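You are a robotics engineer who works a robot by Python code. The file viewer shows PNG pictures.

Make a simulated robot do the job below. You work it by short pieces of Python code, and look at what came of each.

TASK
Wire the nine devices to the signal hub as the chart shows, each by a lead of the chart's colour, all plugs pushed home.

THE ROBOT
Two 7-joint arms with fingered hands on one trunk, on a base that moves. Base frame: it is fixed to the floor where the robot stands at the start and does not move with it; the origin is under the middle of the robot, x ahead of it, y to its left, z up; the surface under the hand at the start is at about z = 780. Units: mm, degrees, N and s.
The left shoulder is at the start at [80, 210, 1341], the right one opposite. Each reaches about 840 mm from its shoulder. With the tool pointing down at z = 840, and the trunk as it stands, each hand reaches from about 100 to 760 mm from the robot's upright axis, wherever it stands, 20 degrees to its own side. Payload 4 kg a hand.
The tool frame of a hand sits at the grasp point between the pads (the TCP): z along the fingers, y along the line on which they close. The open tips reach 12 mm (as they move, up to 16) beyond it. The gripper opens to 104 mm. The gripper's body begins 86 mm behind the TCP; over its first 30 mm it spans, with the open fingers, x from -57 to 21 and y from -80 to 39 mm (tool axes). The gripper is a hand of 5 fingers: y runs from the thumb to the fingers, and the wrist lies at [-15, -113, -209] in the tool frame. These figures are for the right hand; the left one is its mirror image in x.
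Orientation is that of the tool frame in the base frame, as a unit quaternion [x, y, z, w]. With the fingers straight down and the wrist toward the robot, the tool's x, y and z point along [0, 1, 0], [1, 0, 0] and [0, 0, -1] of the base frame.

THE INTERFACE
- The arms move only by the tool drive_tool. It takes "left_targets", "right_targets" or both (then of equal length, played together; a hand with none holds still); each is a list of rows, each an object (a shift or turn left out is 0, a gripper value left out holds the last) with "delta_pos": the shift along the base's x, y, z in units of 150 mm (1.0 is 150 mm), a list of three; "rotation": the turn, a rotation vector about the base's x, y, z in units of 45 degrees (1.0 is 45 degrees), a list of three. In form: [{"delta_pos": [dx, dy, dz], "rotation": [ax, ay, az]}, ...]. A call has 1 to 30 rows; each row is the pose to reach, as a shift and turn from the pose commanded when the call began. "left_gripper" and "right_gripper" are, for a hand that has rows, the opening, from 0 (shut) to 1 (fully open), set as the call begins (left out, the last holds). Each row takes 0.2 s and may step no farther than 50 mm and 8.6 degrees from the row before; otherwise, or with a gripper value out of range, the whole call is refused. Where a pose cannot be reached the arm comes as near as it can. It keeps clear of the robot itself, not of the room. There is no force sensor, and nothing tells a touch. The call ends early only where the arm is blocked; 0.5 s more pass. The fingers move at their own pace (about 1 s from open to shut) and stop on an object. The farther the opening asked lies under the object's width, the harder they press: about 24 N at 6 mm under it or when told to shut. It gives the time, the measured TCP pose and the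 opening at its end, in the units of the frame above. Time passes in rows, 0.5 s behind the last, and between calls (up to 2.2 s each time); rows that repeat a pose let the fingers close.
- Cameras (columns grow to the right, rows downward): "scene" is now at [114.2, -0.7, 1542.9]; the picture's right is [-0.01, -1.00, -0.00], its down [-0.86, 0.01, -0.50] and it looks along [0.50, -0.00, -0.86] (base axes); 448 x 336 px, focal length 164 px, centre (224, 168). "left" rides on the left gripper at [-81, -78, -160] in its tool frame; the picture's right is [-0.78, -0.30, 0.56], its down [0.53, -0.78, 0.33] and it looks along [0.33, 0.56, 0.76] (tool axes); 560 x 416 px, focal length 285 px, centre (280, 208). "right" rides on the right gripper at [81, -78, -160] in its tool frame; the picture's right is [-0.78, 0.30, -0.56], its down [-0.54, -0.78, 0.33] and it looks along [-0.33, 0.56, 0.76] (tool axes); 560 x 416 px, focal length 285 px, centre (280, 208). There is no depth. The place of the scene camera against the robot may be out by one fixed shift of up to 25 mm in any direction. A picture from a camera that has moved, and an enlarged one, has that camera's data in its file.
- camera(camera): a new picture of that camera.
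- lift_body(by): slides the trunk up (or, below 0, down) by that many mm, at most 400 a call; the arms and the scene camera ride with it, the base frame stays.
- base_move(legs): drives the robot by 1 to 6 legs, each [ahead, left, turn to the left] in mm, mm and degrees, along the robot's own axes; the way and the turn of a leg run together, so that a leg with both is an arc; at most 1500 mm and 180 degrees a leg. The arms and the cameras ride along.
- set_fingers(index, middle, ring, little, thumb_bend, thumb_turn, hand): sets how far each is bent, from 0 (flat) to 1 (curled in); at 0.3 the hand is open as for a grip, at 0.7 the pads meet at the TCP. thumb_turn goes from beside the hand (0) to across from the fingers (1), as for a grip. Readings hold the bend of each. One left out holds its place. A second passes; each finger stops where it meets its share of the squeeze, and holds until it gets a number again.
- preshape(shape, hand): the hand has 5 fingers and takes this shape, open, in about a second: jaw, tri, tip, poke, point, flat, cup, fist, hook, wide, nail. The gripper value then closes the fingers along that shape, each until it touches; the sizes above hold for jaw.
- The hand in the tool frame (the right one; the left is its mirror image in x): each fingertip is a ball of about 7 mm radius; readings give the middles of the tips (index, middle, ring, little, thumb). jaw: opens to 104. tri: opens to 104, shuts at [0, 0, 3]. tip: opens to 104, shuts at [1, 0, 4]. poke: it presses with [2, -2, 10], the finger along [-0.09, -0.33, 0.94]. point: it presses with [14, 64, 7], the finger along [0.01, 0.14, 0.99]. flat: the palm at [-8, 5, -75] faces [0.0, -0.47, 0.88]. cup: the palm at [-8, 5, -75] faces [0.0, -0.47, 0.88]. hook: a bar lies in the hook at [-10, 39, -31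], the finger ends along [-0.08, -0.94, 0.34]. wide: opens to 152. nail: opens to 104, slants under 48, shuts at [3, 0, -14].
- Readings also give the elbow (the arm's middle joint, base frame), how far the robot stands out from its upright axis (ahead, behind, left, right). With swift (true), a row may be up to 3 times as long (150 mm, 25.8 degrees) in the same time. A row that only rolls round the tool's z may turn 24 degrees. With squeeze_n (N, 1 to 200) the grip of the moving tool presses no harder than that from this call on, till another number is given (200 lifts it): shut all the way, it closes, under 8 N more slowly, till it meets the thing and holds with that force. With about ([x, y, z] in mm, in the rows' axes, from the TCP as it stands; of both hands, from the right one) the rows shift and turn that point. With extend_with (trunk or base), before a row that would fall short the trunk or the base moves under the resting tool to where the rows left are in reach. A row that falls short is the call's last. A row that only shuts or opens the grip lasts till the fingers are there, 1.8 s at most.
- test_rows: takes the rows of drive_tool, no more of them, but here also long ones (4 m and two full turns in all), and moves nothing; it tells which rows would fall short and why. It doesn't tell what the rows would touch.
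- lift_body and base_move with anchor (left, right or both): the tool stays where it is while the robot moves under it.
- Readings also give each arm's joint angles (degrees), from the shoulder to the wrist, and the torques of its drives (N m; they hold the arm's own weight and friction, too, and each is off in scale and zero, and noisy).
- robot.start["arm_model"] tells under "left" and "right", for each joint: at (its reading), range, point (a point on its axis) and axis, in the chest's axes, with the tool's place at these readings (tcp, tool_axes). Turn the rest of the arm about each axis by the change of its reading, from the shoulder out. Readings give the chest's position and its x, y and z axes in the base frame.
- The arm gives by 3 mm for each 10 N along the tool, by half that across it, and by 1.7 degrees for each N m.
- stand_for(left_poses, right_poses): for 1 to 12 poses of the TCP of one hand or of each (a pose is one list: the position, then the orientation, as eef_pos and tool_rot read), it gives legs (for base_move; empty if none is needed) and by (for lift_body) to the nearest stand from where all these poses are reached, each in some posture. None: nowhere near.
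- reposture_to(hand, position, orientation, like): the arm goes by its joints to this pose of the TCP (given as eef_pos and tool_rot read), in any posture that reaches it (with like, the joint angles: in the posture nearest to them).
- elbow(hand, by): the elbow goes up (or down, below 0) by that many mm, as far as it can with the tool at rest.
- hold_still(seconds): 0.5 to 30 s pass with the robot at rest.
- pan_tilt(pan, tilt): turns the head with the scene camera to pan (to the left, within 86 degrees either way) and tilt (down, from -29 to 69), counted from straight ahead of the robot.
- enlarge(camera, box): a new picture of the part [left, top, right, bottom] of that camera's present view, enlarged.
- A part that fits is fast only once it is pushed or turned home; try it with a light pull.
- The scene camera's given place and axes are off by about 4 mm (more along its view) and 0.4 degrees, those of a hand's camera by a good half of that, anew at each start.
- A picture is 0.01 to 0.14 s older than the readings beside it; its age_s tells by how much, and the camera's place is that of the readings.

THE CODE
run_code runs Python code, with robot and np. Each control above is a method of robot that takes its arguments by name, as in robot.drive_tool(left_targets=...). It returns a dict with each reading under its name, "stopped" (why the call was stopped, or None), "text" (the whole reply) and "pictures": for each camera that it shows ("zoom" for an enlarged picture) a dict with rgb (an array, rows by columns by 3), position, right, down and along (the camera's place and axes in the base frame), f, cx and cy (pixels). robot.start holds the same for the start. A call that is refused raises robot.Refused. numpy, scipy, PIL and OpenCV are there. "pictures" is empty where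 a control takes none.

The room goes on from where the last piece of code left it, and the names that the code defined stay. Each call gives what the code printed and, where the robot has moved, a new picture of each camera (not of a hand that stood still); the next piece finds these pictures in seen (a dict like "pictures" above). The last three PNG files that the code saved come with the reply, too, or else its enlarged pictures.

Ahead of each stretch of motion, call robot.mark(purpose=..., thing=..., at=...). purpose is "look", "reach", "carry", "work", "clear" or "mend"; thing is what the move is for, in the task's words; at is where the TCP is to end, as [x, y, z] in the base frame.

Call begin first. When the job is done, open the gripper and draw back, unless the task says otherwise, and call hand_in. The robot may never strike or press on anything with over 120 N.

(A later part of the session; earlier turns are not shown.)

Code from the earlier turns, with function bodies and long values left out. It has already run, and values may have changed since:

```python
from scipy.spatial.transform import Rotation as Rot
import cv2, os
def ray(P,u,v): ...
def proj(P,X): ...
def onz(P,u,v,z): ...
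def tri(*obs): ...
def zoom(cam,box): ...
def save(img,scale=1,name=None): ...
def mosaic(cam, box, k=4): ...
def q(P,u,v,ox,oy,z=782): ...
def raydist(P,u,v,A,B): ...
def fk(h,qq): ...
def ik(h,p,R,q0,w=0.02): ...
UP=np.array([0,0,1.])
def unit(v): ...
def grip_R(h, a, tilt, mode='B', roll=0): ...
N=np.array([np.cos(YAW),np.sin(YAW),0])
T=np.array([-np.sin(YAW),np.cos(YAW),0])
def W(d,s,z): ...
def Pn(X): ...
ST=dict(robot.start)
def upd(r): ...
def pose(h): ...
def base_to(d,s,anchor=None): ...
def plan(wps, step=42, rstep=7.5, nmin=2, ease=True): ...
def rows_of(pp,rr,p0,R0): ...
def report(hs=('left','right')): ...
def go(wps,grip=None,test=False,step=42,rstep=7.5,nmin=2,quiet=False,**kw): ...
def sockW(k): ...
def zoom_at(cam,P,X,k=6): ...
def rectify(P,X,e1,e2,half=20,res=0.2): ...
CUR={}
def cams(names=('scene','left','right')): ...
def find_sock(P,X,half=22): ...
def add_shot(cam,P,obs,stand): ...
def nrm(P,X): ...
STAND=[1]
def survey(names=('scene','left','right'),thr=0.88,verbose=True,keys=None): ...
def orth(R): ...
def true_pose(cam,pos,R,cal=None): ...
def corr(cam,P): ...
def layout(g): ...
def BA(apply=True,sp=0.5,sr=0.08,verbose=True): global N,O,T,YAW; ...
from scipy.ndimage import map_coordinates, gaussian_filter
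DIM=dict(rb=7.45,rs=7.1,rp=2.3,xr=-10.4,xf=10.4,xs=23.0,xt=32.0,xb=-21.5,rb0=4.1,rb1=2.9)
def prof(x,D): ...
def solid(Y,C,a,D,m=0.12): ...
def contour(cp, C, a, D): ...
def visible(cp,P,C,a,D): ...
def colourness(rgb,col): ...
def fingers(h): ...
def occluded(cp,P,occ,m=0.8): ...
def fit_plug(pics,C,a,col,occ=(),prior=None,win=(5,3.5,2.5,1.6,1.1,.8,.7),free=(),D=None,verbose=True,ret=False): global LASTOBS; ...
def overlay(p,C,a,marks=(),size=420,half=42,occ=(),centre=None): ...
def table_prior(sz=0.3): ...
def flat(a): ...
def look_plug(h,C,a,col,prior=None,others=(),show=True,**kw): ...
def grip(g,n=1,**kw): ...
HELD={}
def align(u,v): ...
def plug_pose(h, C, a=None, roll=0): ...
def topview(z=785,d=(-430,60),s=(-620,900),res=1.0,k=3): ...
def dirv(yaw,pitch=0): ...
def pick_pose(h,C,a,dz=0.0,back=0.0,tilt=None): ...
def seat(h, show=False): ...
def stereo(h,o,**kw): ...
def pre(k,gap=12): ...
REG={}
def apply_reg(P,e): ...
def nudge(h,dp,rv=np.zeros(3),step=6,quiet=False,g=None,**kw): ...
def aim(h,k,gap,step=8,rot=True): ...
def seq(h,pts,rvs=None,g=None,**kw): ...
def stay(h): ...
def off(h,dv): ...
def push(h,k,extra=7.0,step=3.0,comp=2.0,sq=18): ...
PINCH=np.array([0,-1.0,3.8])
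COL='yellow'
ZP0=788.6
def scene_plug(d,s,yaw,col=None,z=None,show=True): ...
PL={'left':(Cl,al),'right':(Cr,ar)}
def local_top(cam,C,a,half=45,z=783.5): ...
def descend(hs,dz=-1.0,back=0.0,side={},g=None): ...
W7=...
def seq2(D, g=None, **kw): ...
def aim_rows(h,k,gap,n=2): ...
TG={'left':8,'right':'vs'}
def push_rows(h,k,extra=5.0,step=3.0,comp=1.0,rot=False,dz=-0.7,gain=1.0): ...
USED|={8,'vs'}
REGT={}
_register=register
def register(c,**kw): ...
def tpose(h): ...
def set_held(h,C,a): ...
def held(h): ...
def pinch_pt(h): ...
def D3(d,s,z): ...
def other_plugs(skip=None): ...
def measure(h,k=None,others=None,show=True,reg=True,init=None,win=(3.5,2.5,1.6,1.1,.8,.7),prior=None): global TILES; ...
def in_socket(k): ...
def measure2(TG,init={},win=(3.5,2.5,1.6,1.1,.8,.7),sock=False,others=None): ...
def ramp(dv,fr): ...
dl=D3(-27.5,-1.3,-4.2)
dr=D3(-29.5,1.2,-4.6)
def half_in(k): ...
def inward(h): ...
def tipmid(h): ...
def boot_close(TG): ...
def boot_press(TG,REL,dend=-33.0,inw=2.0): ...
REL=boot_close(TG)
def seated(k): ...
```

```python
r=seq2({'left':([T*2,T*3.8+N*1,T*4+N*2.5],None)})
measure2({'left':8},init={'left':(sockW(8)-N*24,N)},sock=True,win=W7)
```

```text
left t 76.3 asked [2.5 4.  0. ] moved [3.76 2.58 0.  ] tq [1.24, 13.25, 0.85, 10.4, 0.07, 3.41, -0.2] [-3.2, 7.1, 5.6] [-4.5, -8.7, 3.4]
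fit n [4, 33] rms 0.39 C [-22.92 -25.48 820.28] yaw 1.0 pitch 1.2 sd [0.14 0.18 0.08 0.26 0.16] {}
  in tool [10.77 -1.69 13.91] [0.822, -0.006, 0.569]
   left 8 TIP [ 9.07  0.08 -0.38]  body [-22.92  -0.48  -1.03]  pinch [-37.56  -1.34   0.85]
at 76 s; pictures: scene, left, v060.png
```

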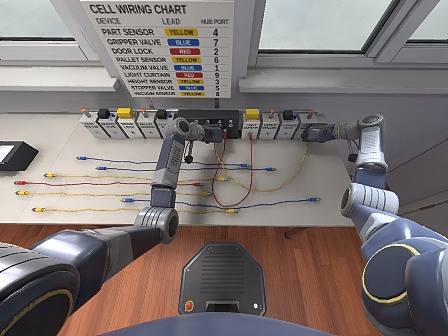

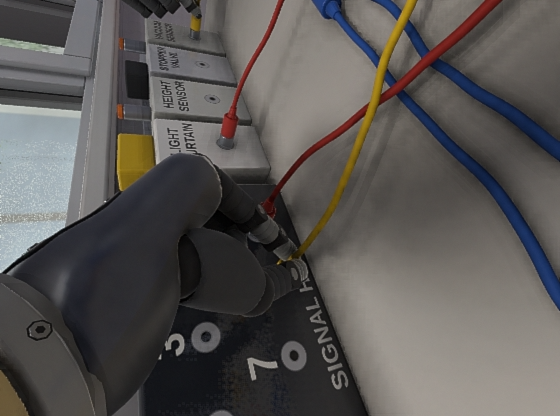

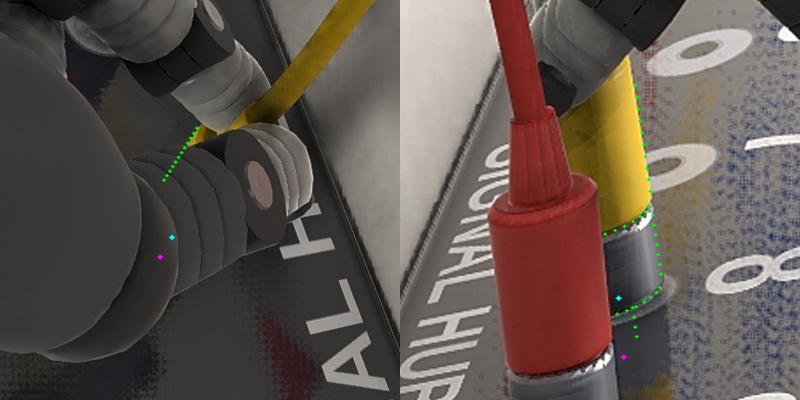

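```python
def pull_rows(h,amount=12.0,first=1.5): 
    o=inward(h)
    return [N*first,N*first*.5-N*3,-N*amount*.7+o*.8,-N*amount+o*1.0],None
r=seq2({'left':pull_rows('left',11.5),'right':pull_rows('right',10.5)})
measure2(TG,init={h:seated(k) for h,k in TG.items()},sock=True)
save(topview())
```

```text
left t 77.6 asked [-11.5  -1.    0. ] moved [-2.03  1.41  0.8 ] tq [-0.93, 7.84, -1.0, 8.67, 0.47, -0.14, 0.36] [-2.2, 6.4, 5.4] [-1.9, -8.8, 3.3]
right t 77.6 asked [-10.5   1.    0. ] moved [-1.77  0.34 -1.6 ] tq [0.46, 17.54, 2.16, 5.62, 0.92, -0.47, 0.11] [1.5, 5.1, 4.9] [1.8, -12.6, 2.8]
fit n [4, 33] rms 0.25 C [-22.77 -25.09 821.6 ] yaw 0.4 pitch -0.5 sd [0.14 0.18 0.08 0.25 0.14] {}
  in tool [12.26 -0.97 13.14] [0.799, 0.011, 0.601]
   left 8 TIP [ 9.23  0.13 -0.01]  body [-22.77  -0.09   0.29]  pinch [-38.17  -0.34   0.52]
fit n [11, 60] rms 0.32 C [ -22.37 -447.17  825.71] yaw -1.4 pitch 1.4 sd [0.08 0.14 0.05 0.22 0.11] {}
  in tool [-13.98  -2.31  13.01] [-0.831, -0.054, 0.554]
   right vs TIP [ 9.61 -0.39  0.14]  body [-22.37   0.4   -0.62]  pinch [-39.14   1.21  -1.1 ]
at 78 s; pictures: scene, right, v061.png, v062.png
```

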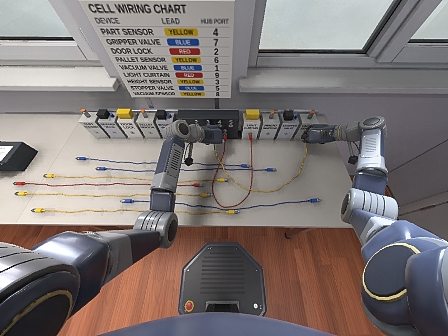

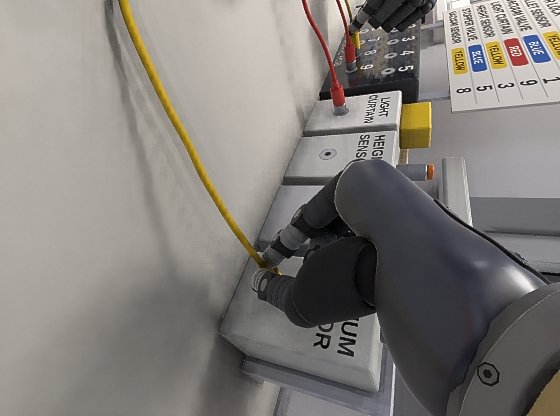

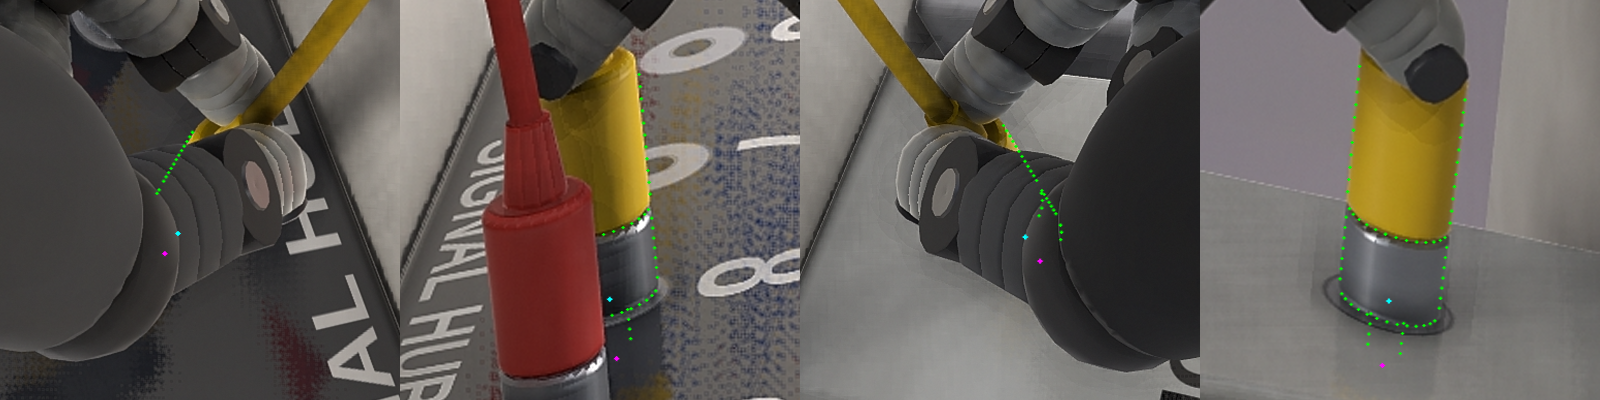

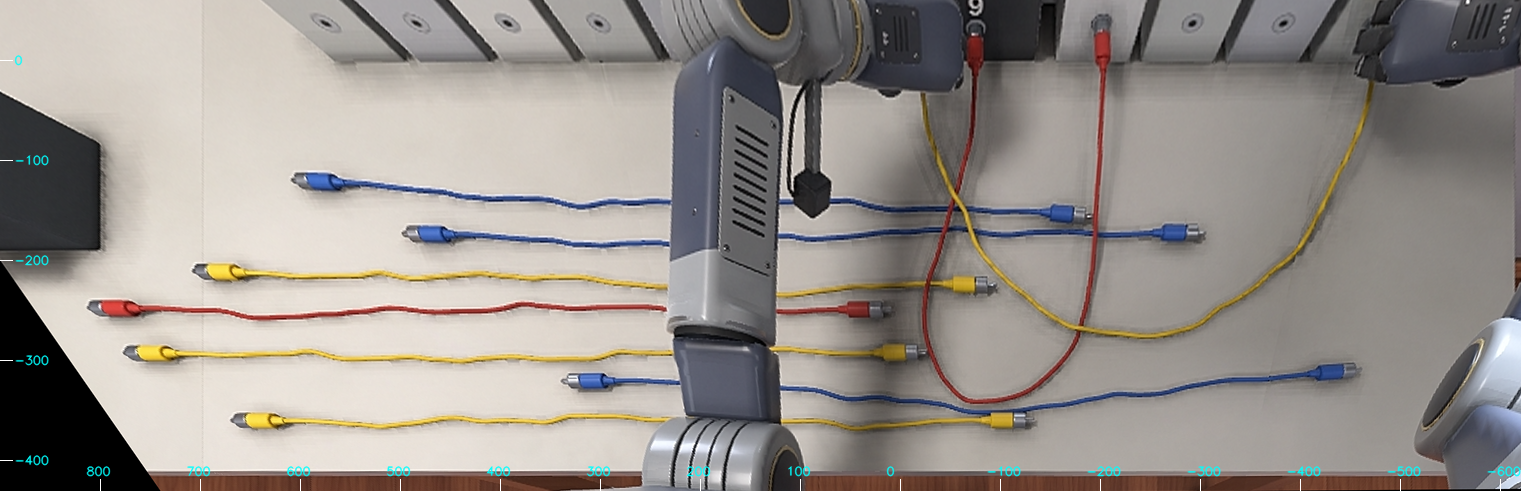

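```python
COL='blue'
Cl,al,t1=scene_plug(-123,572,85)
def robot_ds(): x,y,hd=ST['robot x, y, heading'];return Pn([x,y,0])[:2]
def release_to(tl,tr,**kw):
    wp={'left':[off('left',UP*1),off('left',UP*32-N*16),tl],'right':[off('right',UP*1),off('right',UP*32-N*16),tr]}
    t=go(wp,test=True)
    if 'every row' in t['text']: return go(wp,grip={'left':0.3,'right':0.3},**kw)
SB=330;sh=T*(SB-robot_ds()[1])
pl,Rl=pick_pose('left',Cl,al);pr,Rr=pick_pose('right',W(-150,55,ZP0),-T)
robot.mark(purpose='clear',thing='yellow lead',at=(pl+UP*85-sh).tolist())
r=release_to((pl+UP*85-sh,Rl),(pr+UP*110-sh,Rr))
if r:
    robot.mark(purpose='reach',thing='blue lead',at=pl.tolist())
    r=base_to(-660,SB);STAND[0]+=1
    C,a_,tl=look_plug('left',Cl,al,COL,prior=table_prior(.5),win=(8,6,4,2.5,1.6,1.1,.8));PL['left']=(C,a_)
    save(np.hstack([cv2.resize(t1,(420,420))]+tl));save(topview())
```

```text
fit n [71] rms 0.29 C [-123.62  572.86  788.59] yaw 87.8 pitch -0.3 sd [0.28 0.34 0.3  0.26 0.18] {}
14 rows: every row is in reach
left fingertips at the last pose, as now bent (base frame): [[598.0, 82.0, 871.0], [582.0, 51.0, 927.0], [582.0, 61.0, 942.0], [582.0, 67.0, 954.0], [582.0, 84.0, 873.0]]
right fingertips at the last pose, as now bent (base frame): [[494.0, -423.0, 899.0], [491.0, -392.0, 949.0], [488.0, -400.0, 965.0], [485.0, -405.0, 978.0], [477.0, -420.0, 900.0]]
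left t 81.5 dsz [-123.37  173.31  875.6 ] w 28.9 q [-30.0, 18.0, 18.0, 93.0, -44.0, -73.0, -7.0]
right t 81.5 dsz [-150.72 -338.38  903.1 ] w 30.0 q [16.0, 16.0, -32.0, 102.0, -34.0, -84.0, -3.0]
  err left [-0.66  0.51 -0.91] [-0.03  0.12 -0.08]
  err right [-1.72  1.77  1.59] [-0.03 -0.05  0.08]
base [-659.98  323.22] -8.4
fit n [74] rms 0.36 C [-123.05  571.62  788.33] yaw 87.7 pitch -0.2 sd [0.3  0.43 0.41 0.13 0.16] {}
  in tool [-49.81   3.24  72.84] axis [0.767, -0.003, 0.642] tips [ 0.1 22.8  4.9] [  0.4 -23.9   3.2]
at 84 s; pictures: scene, right, left, v063.png, v064.png
```

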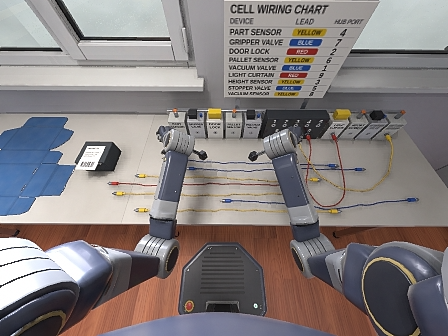

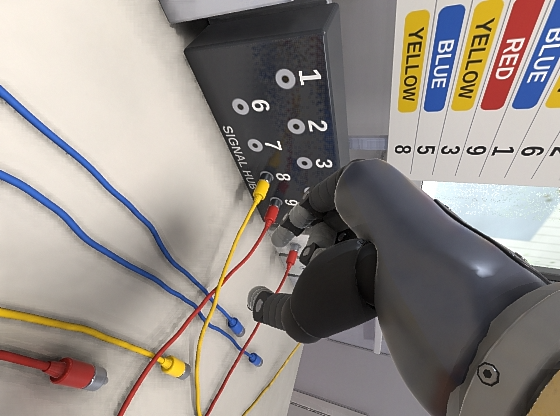

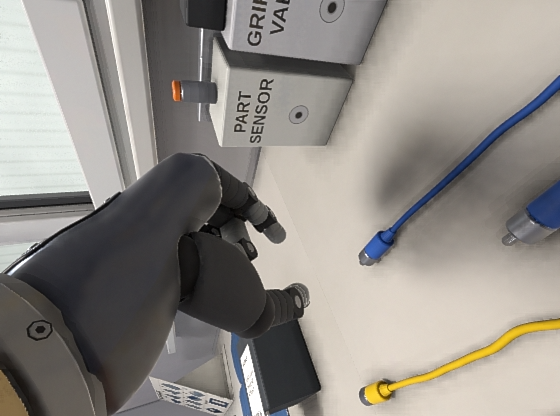

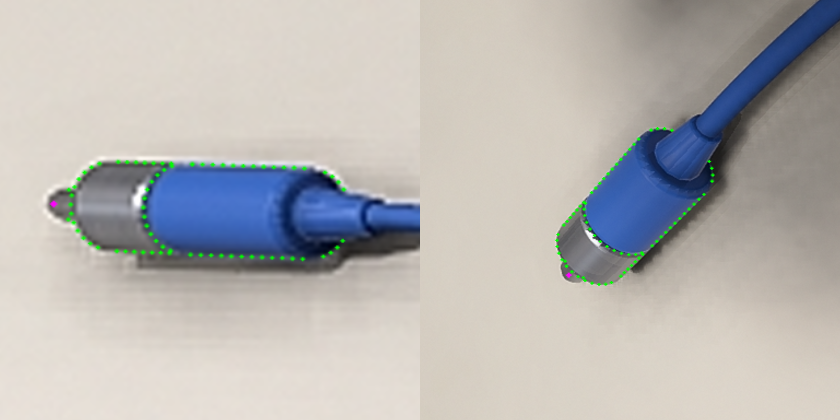

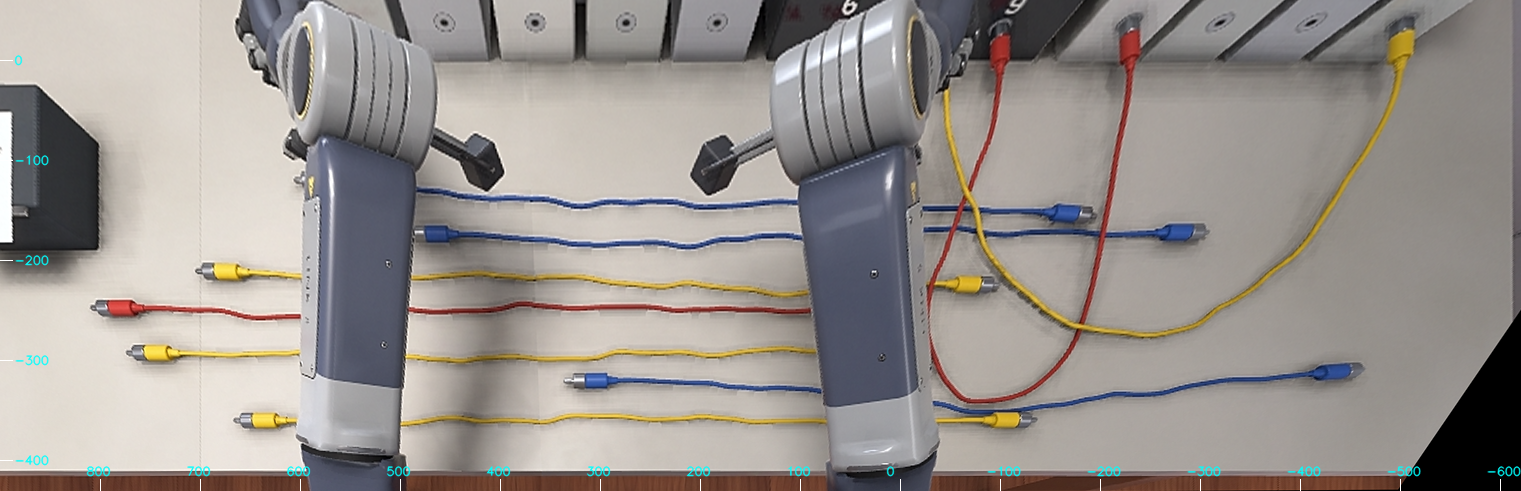

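```python
def close(hs):
    r=grip({h:0 for h in hs},squeeze_n=10);tl=[]
    for h in hs:
        z0=PL[h][0][2]
        C,a_,t=look_plug(h,*PL[h],COL,prior=lambda C,a:[(C[2]-z0)/1.0]);tl+=t;p,R=pose(h);sx=1 if h=='right' else -1
        c=R.T@(C-p);at=R.T@a_;F=np.array(ST[h+'_fingertips']);gap=F[0][1]-F[4][1]
        fw=np.array([-sx*.766,0,.643]);x=np.clip((c-PINCH)@fw,-3,3)*0.6
        HELD[h]=(PINCH+np.array([sx*1.0,0.3,1.5])+fw*x,unit(at+np.array([-sx*.035,0,-.04])));print('  gap',round(gap,1))
    return tl
tiles=descend(['left'],dz=-1.2)
tiles+=close(['left']);save(np.hstack(tiles))
Cl,al=held('left')
wp={'left':[plug_pose('left',Cl+UP*18+T*4,al),plug_pose('left',W(-90,745,895),dirv(85,5))]}
robot.mark(purpose='carry',thing='blue lead',at=wp['left'][-1][0].tolist())
if 24<ST['left_fingertips'][0][1]-ST['left_fingertips'][4][1]<32:
    r=go(wp,step=28)
    save(topview())
```

```text
left t 86.1 dsz [-122.16  569.15  791.7 ] w 29.1 q [-28.0, 14.0, 18.0, 80.0, -47.0, -61.0, 4.0]
  err left [-0.01  0.    1.65] [ 0.05  0.07 -0.11]
fit n [72] rms 0.32 C [-123.02  572.81  788.32] yaw 87.8 pitch -0.0 sd [0.68 0.93 0.47 0.2  0.19] {}
  in tool [ 0.62 -1.    4.92] axis [0.768, -0.003, 0.64] tips [-0.3 23.2  4.2] [  1.3 -24.4   2.7]
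  pinch - plug [-0.05 -1.19  0.46]  vs earlier [-0.01  0.01  0.46]
left t 86.8 dsz [-121.82  568.9   791.3 ] w 15.2 q [-28.0, 14.0, 18.0, 80.0, -47.0, -61.0, 4.0]
fit n [45] rms 0.27 C [-122.04  574.54  788.31] yaw 87.9 pitch 0.6 sd [0.79 1.05 0.53 0.3  0.27] {}
  in tool [ 2.42 -0.47  5.89] axis [0.776, -0.008, 0.631] tips [-0.8 17.3  4.6] [  0.2 -15.7   3.2]
  gap 33.0
at 87 s; pictures: scene, left, v065.png
```

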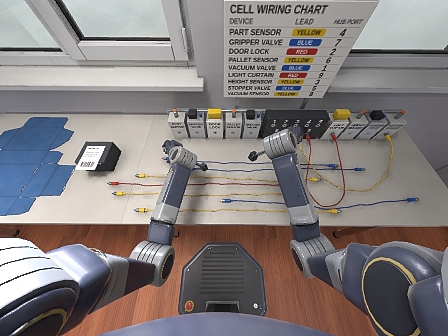

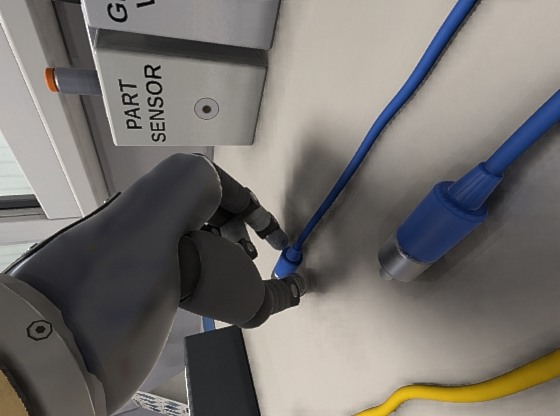

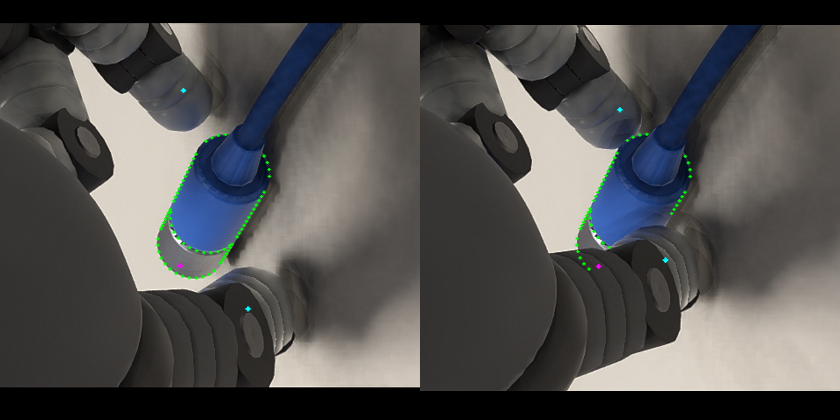

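```python
t=seat('left');save(t)
```

```text
left seat fwd 2.3 down -0.3 y 0.1 pitch 0.4 yaw 0.0 w 15.2 [-0.8, 17.3, 4.6] [0.2, -15.7, 3.2]
at 87 s; pictures: v066.png
```

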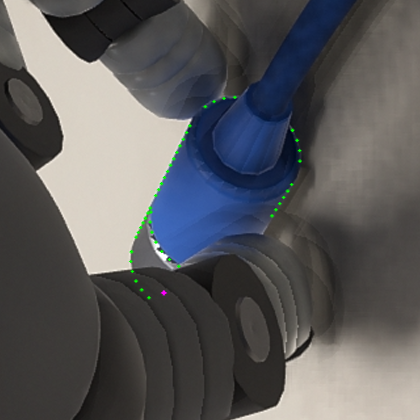

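```python
def gap(h): F=ST[h+'_fingertips'];return F[0][1]-F[4][1]
def close(hs,n=5):
    r=grip({h:0 for h in hs},n=n,squeeze_n=10);tl=[]
    slow=[h for h in hs if gap(h)>28]
    if slow: print('gaps',[gap(h) for h in hs]);grip({h:0 for h in slow},n=2,squeeze_n=10)
    for h in hs:
        z0=PL[h][0][2]
        C,a_,t=look_plug(h,*PL[h],COL,prior=lambda C,a:[(C[2]-z0)/1.0]);tl+=t;p,R=pose(h);sx=1 if h=='right' else -1
        c=R.T@(C-p);at=R.T@a_
        fw=np.array([-sx*.766,0,.643]);x=np.clip((c-PINCH)@fw,-3,3)*0.6
        HELD[h]=(PINCH+np.array([sx*1.0,0.3,1.5])+fw*x,unit(at+np.array([-sx*.035,0,-.04])));print('  gap',round(gap(h),1))
    return tl
tiles=close(['left'],n=2);save(np.hstack(tiles))
Cl,al=held('left')
wp={'left':[plug_pose('left',Cl+UP*18+T*4,al),plug_pose('left',W(-90,745,895),dirv(85,5))]}
if 21<gap('left')<28.5:
    r=go(wp,step=28);print(gap('left'))
    save(topview())
```

```text
left t 87.7 dsz [-121.49  569.36  791.7 ] w 5.2 q [-28.0, 14.0, 18.0, 80.0, -47.0, -61.0, 4.0]
fit n [37] rms 0.31 C [-121.2   573.86  788.5 ] yaw 86.9 pitch -0.2 sd [0.96 1.23 0.64 0.35 0.31] {}
  in tool [1.42 0.08 5.35] axis [0.766, 0.01, 0.643] tips [-0.9 12.4  5.3] [ -0.4 -12.3   3.2]
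  gap 24.7
left t 90.4 dsz [-88.78 742.61 897.4 ] w 3.0 q [-5.0, 26.0, 25.0, 87.0, -26.0, -59.0, -39.0]
  err left [ 0.84  1.7  -2.17] [0.19 0.33 0.52]
24.700000000000003
at 90 s; pictures: scene, left, v067.png, v068.png
```

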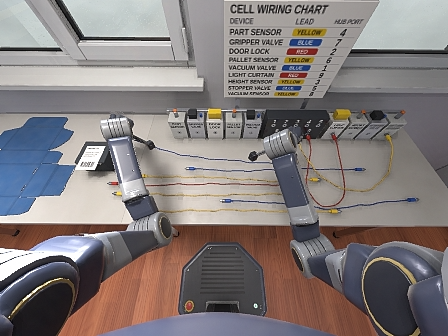

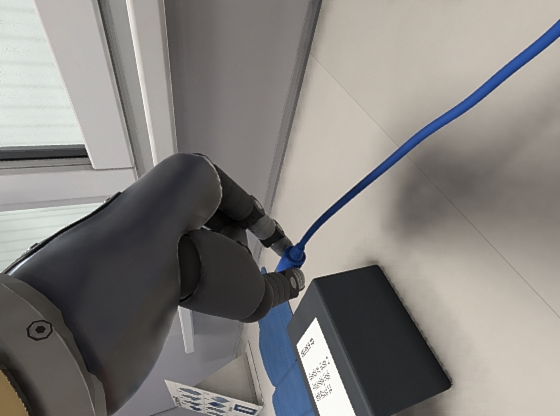

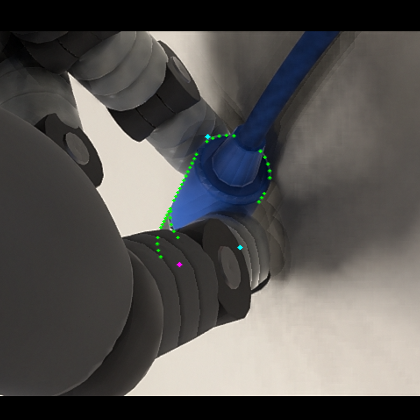

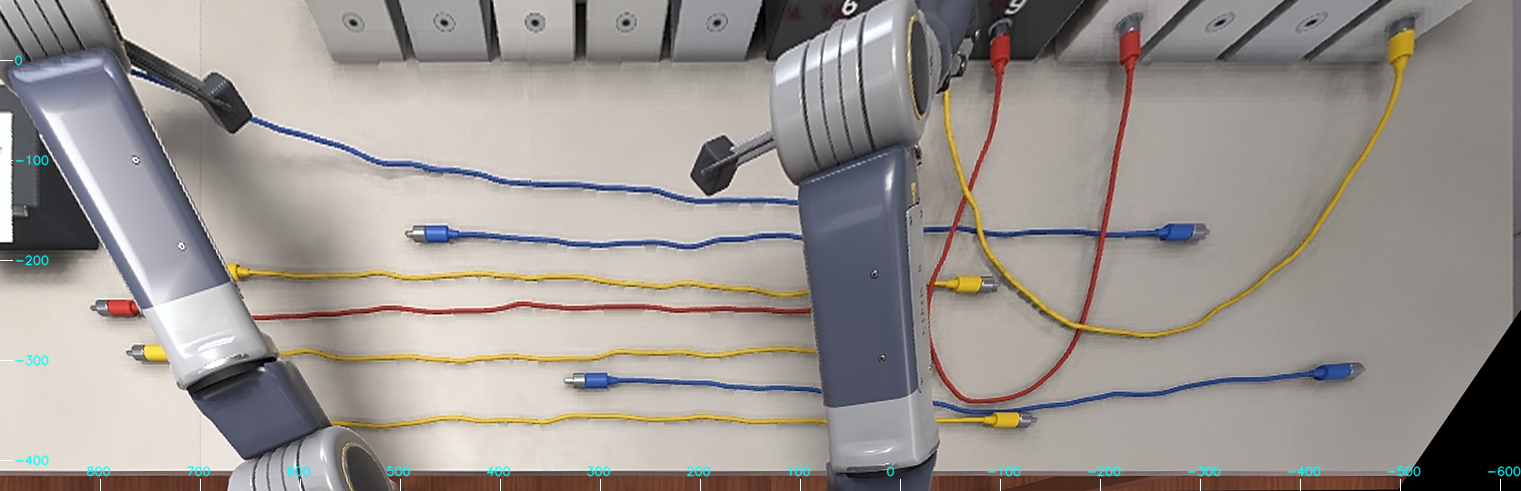

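```python
def find_plug(cam,d,s,yaw,col=None,half=60,z=None,dyaw=30):
    z=z or ZP0;cams([cam]);G=W(d,s,z);P=corr(cam,zoom_at(cam,CUR[cam],G,1.8 if cam!='scene' else 6))
    ci=colourness(P['rgb'],col or COL);best=(-9,)
    g=np.arange(-half,half+1,2.0);A,B=np.meshgrid(g,g);Cs=G+A.reshape(-1,1)*N+B.reshape(-1,1)*T
    for yw in np.arange(yaw-dyaw,yaw+dyaw+1,10):
        a=dirv(yw);v=P['position']-G;e1=unit(v-a*(v@a));e2=np.cross(a,e1)
        ins=[a*x+e2*y+e1*np.sqrt(54-y*y) for x in(-9,-4,1,8) for y in(-5.5,0,5.5)]
        outs=[a*x+e2*y for x in(-8,0,8) for y in(-10.5,10.5)]+[a*x+e1*np.sqrt(52-y*y)+e2*y for x in(14,19) for y in(-4,0,4)]
        def sm(pts): uv=proj(P,Cs[:,None]+np.array(pts)[None])-.5;return map_coordinates(ci,[uv[...,1],uv[...,0]],order=1).mean(1)
        sc=sm(ins)-sm(outs);i=sc.argmax()
        if sc[i]>best[0]: best=(sc[i],Cs[i],a)
    print('found',round(best[0],2),Pn(best[1]));return best[1],best[2]
def locate(h,d,s,yaw,sz=.5,**kw):
    C,a=find_plug(h,d,s,yaw,**kw);C,a,tl=look_plug(h,C,a,COL,prior=(table_prior(sz) if sz<2 else lambda C,a:[(C[2]-ZP0)/sz]));PL[h]=(C,a)
    t=local_top(h,C,a);return [tl[0],cv2.resize(t,(420,420))]
save(np.hstack(locate('right',-145,25,-90)))
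```

```text
found 1.0 [-145.    37.   788.6]
fit n [72] rms 0.30 C [-144.3    35.23  788.39] yaw -93.0 pitch -0.3 sd [0.14 0.47 0.43 0.13 0.16] {}
  in tool [60.22 10.1  97.66] axis [-0.761, -0.052, 0.647] tips [-1.  21.3  4. ] [  0.4 -23.7   2.3]
at 90 s; pictures: v069.png
```

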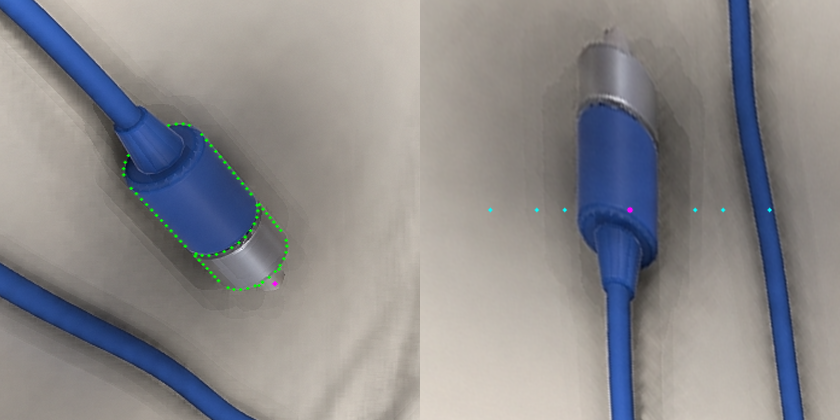

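```python
robot.mark(purpose='reach',thing='blue lead',at=PL['right'][0].tolist())
def descend(hs,dz=-1.2,back=0.0,side={},g=None):
    wp={}
    for h in hs:
        C,a=PL[h];p,R=pick_pose(h,C,a,dz=dz,back=back);p=p+R[:,1]*side.get(h,0);wp[h]=[(p+UP*22,R),(p+UP*5,R),(p,R)]
    r=go(wp,step=28,grip=g);tiles=[];ok=True
    for h in hs:
        C,a_,tl=look_plug(h,*PL[h],COL,prior=(lambda C,a,z0=PL[h][0][2]:[(C[2]-z0)/1.0]));tiles+=tl
        e=Pn(pinch_pt(h))-Pn(C);print('  pinch - plug',e,' vs earlier',Pn(pinch_pt(h))-Pn(PL[h][0]));PL[h]=(C,a_)
    return tiles
tiles=descend(['right'],g={'right':0.24})
tiles+=close(['right'],n=4);save(np.hstack(tiles))
```

```text
right t 91.8 dsz [-143.56   35.3   791.  ] w 27.0 q [18.0, 11.0, -31.0, 84.0, -40.0, -67.0, 11.0]
  err right [-0.39 -2.3   0.89] [-0.1  -0.12 -0.05]
fit n [71] rms 0.37 C [-144.1    35.57  788.66] yaw -92.8 pitch 0.4 sd [0.25 1.05 0.45 0.2  0.2 ] {}
  in tool [ 1.68 -0.55  1.64] axis [-0.772, 0.005, 0.635] tips [ 0.1 19.7  4. ] [ -0.1 -20.9   3.3]
  pinch - plug [-0.59 -2.64 -0.58]  vs earlier [-0.38 -2.3  -0.31]
right t 93.1 dsz [-143.56   35.3   790.7 ] w 20.6 q [18.0, 11.0, -31.0, 84.0, -40.0, -67.0, 11.0]
fit n [45] rms 0.31 C [-143.21   35.76  788.39] yaw -92.7 pitch 0.2 sd [0.33 1.25 0.54 0.3  0.27] {}
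  in tool [1.85 0.32 1.47] axis [-0.772, 0.005, 0.636] tips [ 1.2 13.1  2.8] [  0.1 -13.4   1.5]
  gap 26.5
at 93 s; pictures: scene, right, v070.png
```

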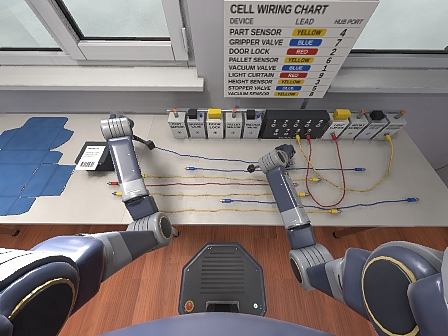

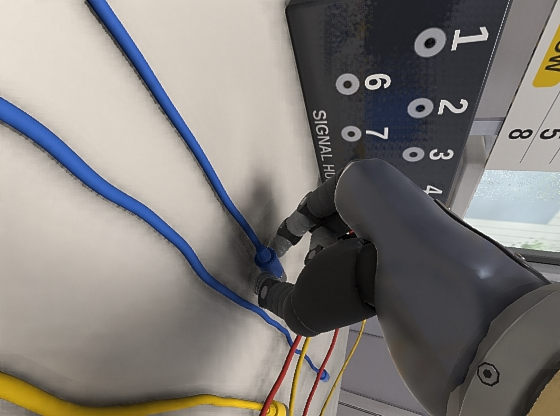

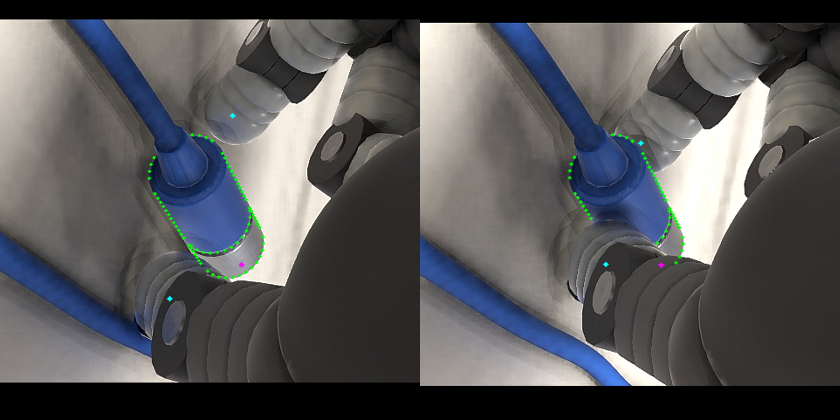

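```python
TG={'left':'gv','right':7}
def carry(wp,step=40):
    t=go(wp,test=True)
    if 'every row' in t['text']:
        r=go(wp,step=step);print('gaps',gap('left'),gap('right'));return r
Cl,al=held('left');Cr,ar=held('right')
wp={'left':[plug_pose('left',W(-95,735,905),dirv(83,5)),plug_pose('left',W(-165,620,985),dirv(40,12)),plug_pose('left',W(-175,470,1000),dirv(5,15)),plug_pose('left',W(-95,449,885),dirv(0,6)),plug_pose('left',pre('gv',13))],
    'right':[plug_pose('right',Cr+UP*25,ar),plug_pose('right',W(-170,25,960),dirv(-45,12)),plug_pose('right',W(-175,25,995),dirv(-5,15)),plug_pose('right',W(-95,25,880),dirv(0,6)),plug_pose('right',pre(7,13))]}
robot.mark(purpose='carry',thing='blue lead',at=wp['left'][-1][0].tolist())
if carry(wp):
    measure2(TG,win=W7);save(topview())
```

```text
21 rows: every row is in reach
left fingertips at the last pose, as now bent (base frame): [[705.0, 327.0, 827.0], [678.0, 346.0, 881.0], [687.0, 347.0, 898.0], [694.0, 348.0, 909.0], [707.0, 352.0, 829.0]]
right fingertips at the last pose, as now bent (base frame): [[651.0, -62.0, 823.0], [621.0, -73.0, 876.0], [630.0, -77.0, 892.0], [637.0, -78.0, 903.0], [647.0, -88.0, 825.0]]
left t 98.1 dsz [-50.92 443.11 831.9 ] w 3.8 q [-7.0, 28.0, 15.0, 71.0, 37.0, -72.0, -114.0]
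right t 98.1 dsz [-47.16  27.59 824.7 ] w 10.9 q [35.0, 38.0, -19.0, 56.0, 59.0, -77.0, -126.0]
  err left [-2.29 -3.69  0.68] [-0.37  0.04 -0.42]
  err right [-1.56  1.89 -1.36] [ 0.06  0.2  -0.14]
gaps 23.4 23.8
fit n [34, 57] rms 0.41 C [-47.87 444.23 825.67] yaw 2.8 pitch 1.6 sd [0.07 0.09 0.06 0.19 0.09] {}
  in tool [-1.5  -0.73  6.78] [0.814, -0.045, 0.579]
   left gv TIP [-15.92  -1.77   0.23]  body [-47.87  -3.31  -0.65]  pinch [-48.47  -3.01   2.63]
fit n [35, 58] rms 0.47 C [-43.33  27.96 819.73] yaw 0.0 pitch 19.6 sd [0.07 0.08 0.07 0.14 0.1 ] {}
  in tool [-1.45  0.85  6.24] [-0.958, 0.006, 0.285]
   right 7 TIP [-13.18   2.98   9.15]  body [-43.33   2.96  -1.58]  pinch [-45.95   1.13  -0.46]
at 98 s; pictures: scene, right, left, v071.png, v072.png
```

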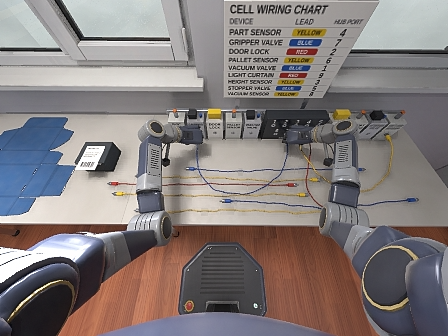

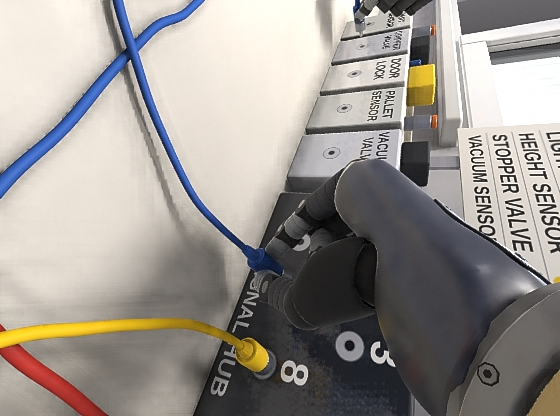

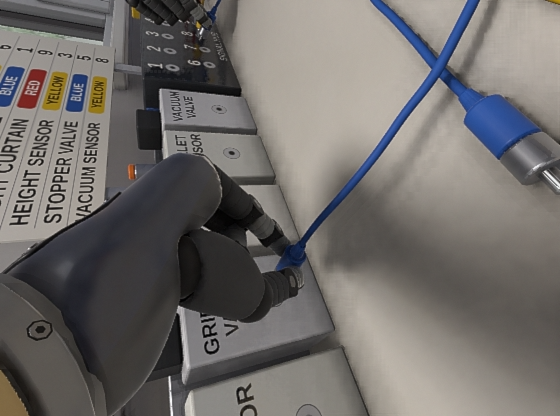

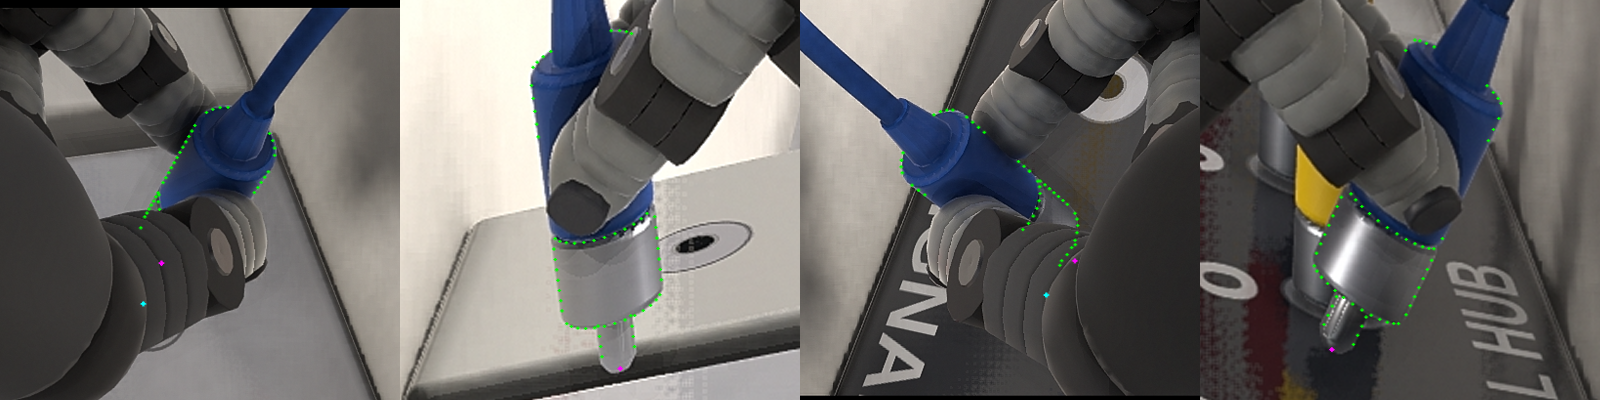

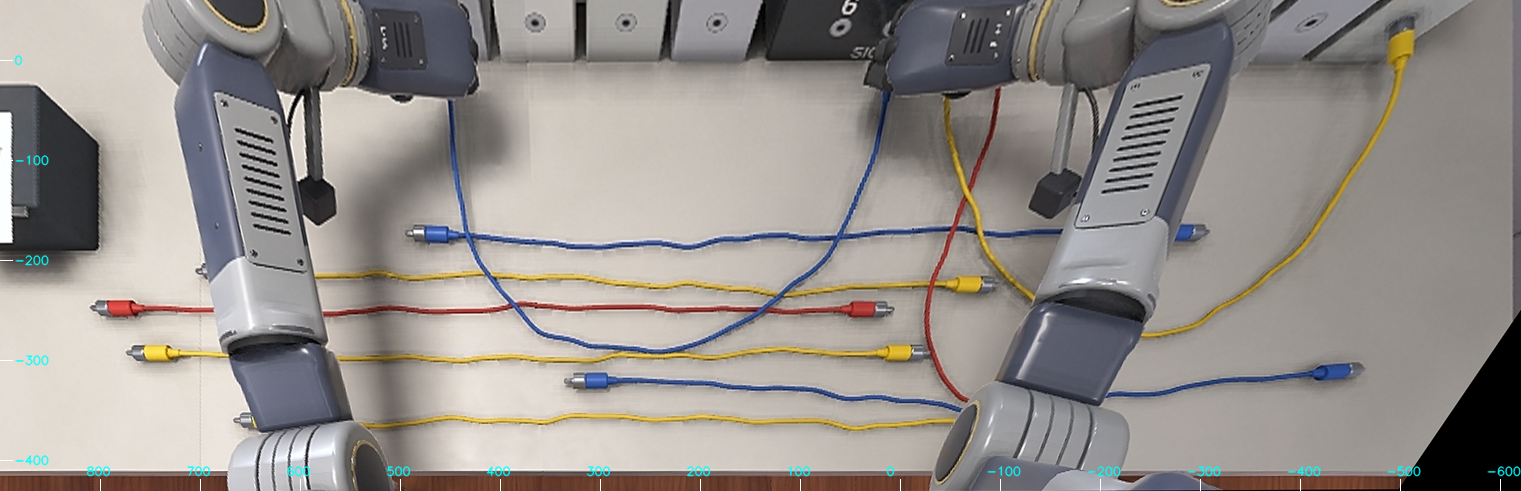

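```python
def aim_rows(h,k,gap,n=2,dirn=None):
    C,a=held(h);p,R=tpose(h)
    if dirn is None:
        tilt=np.degrees(np.arcsin(HELD[h][1][2]));dirn=dirv(0,np.clip(26-tilt,0,9))
    Q=align(a,dirn);tip=C+a*DIM['xt'];dp=sockW(k)-N*gap+Q@(p-tip)-p;rv=Rot.from_matrix(Q).as_rotvec()
    n=max(n,int(np.ceil(np.degrees(np.linalg.norm(rv))/5)))
    return [dp*(i+1)/n for i in range(n)],[rv*(i+1)/n for i in range(n)]
robot.mark(purpose='work',thing='blue lead plugs into gripper valve and hub port 7',at=(sockW('gv')-N*24+UP*4).tolist())
r=seq2({h:aim_rows(h,k,3.5) for h,k in TG.items()})
measure2(TG)
```

```text
left t 99.2 asked [12.52  3.44  0.73] moved [13.    4.37  0.8 ] tq [-0.37, 9.93, -0.8, 7.79, 0.57, 0.02, 0.21] [0.2, 11.8, 6.5] [0.0, -11.3, 3.4]
right t 99.2 asked [ 9.07 -2.95 -2.61] moved [10.76 -3.65 -1.  ] tq [1.04, 19.41, 2.23, 6.47, 0.73, 0.03, 0.08] [0.8, 11.4, 4.5] [0.0, -12.5, 1.7]
fit n [35, 50] rms 0.39 C [-35.74 447.83 826.56] yaw 0.4 pitch -0.1 sd [0.08 0.09 0.07 0.19 0.09] {}
  in tool [-2.08 -0.02  6.04] [0.815, -0.053, 0.578]
   left gv TIP [-3.74  0.49  0.17]  body [-35.74   0.29   0.24]  pinch [-35.28   1.26   3.26]
fit n [39, 55] rms 0.47 C [-35.3   24.39 817.92] yaw -2.5 pitch 10.3 sd [0.07 0.08 0.06 0.15 0.09] {}
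  in tool [1.7  0.24 5.85] [-0.963, -0.036, 0.266]
   right 7 TIP [-3.85 -1.98  2.34]  body [-35.3   -0.61  -3.39]  pinch [-34.67  -1.84  -0.8 ]
at 99 s; pictures: scene, right, left, v073.png
```

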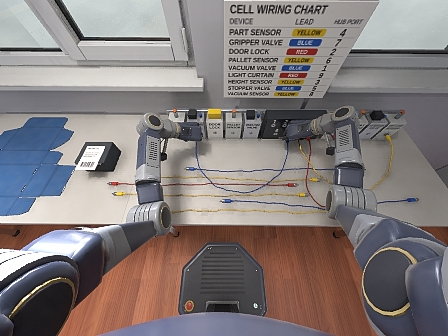

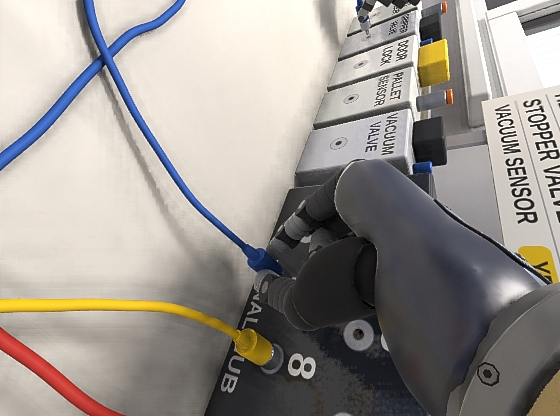

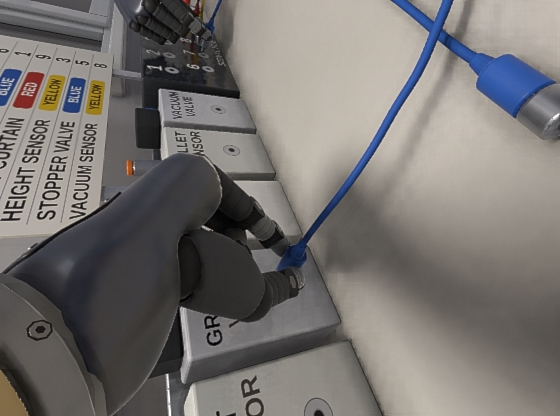

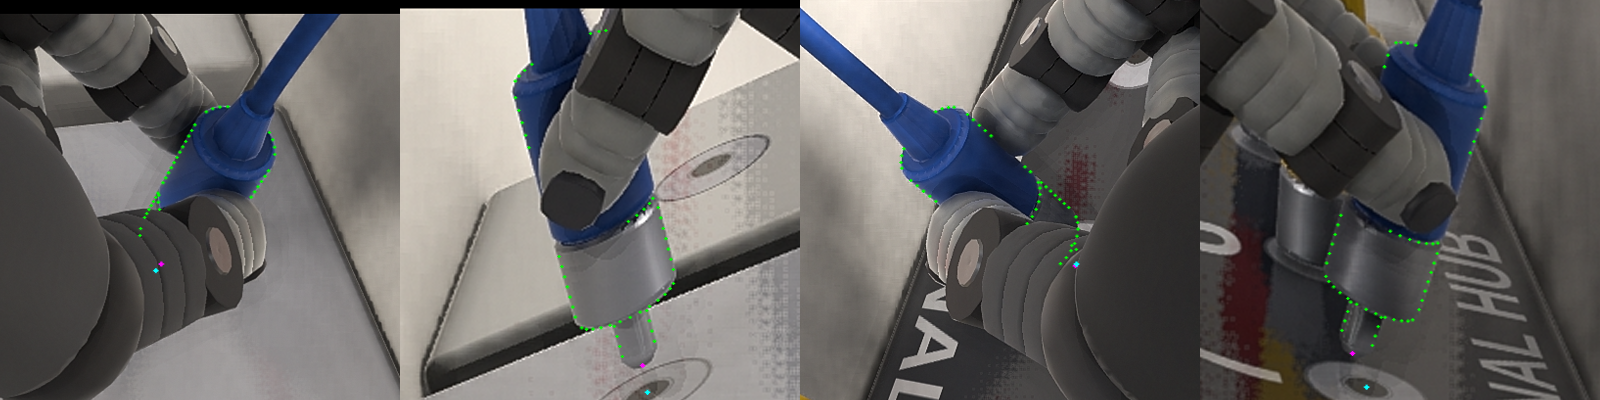

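```python
CMDP={}
def feed_rows(h,k,extra=1.5,adj=np.zeros(3)):
    C,a=held(h);tip=C+a*(DIM['xt']-2.4)+N*2.4;e=sockW(k)-tip+adj;gp=e@N;lat=e-N*gp;depth=gp+5.5+extra
    st=-(a-N*(a@N))*(-29)*0.6   # raise or shift the pinch so the plug squares up once the pin is in
    if np.linalg.norm(st)<1.0: st=st*0
    n=int(np.ceil(depth/3.2));xs=depth*np.arange(1,n+1)/n
    pts=([lat] if np.linalg.norm(lat)>0.8 else [])+[lat+N*x+st*np.clip((x-gp-2.5)/(depth-gp-2.5),0,1) for x in xs]
    CMDP[h]=pinch_pt(h)+pts[-1]
    return pts,None
def feed(TG,adj={}):
    seq2({h:feed_rows(h,k,adj=adj.get(h,np.zeros(3))) for h,k in TG.items()})
    measure2(TG,init={h:(sockW(k)-N*27+UP*((held(h)[0]-sockW(k))@UP),unit(sockW(k)+N*4-(sockW(k)-N*27+UP*((held(h)[0]-sockW(k))@UP)))) for h,k in TG.items()},win=W7)
    ok=True
    for h,k in TG.items():
        C,a=held(h);e=Pn(C+a*32)-Pn(sockW(k));ok&=(e[0]>3.3 and abs(e[1])<2.5 and abs(e[2])<1.5)
    return ok
ok=feed(TG,adj={'right':-T*0.5});print(ok)
```

```text
left t 100.7 asked [10.74 -0.48 -0.18] moved [ 7.73 -1.67 -0.7 ] tq [-0.37, 11.53, -0.01, 8.36, 0.54, 1.2, 0.1] [-1.1, 11.2, 5.3] [-2.1, -12.3, 3.5]
right t 100.7 asked [10.8   0.63  1.2 ] moved [8.18 0.72 0.4 ] tq [0.45, 22.79, 3.14, 7.06, 1.05, 0.79, -0.17] [0.8, 11.4, 4.5] [0.9, -12.2, 3.1]
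fit n [34, 60] rms 0.43 C [-28.87 446.74 825.39] yaw 1.9 pitch 1.6 sd [0.07 0.08 0.06 0.18 0.09] {}
  in tool [-2.44 -0.9   6.11] [0.833, -0.081, 0.548]
   left gv TIP [ 3.1   0.28 -0.01]  body [-28.87  -0.8   -0.93]  pinch [-28.19  -0.71   2.36]
fit n [39, 52] rms 0.44 C [-28.78  25.53 816.7 ] yaw -0.5 pitch 8.6 sd [0.08 0.08 0.06 0.15 0.09] {}
  in tool [3.14 1.13 5.92] [-0.956, -0.001, 0.292]
   right 7 TIP [2.86 0.25 0.18]  body [-28.78   0.53  -4.61]  pinch [-26.88  -1.6   -1.33]
False
at 101 s; pictures: scene, right, left, v074.png
```

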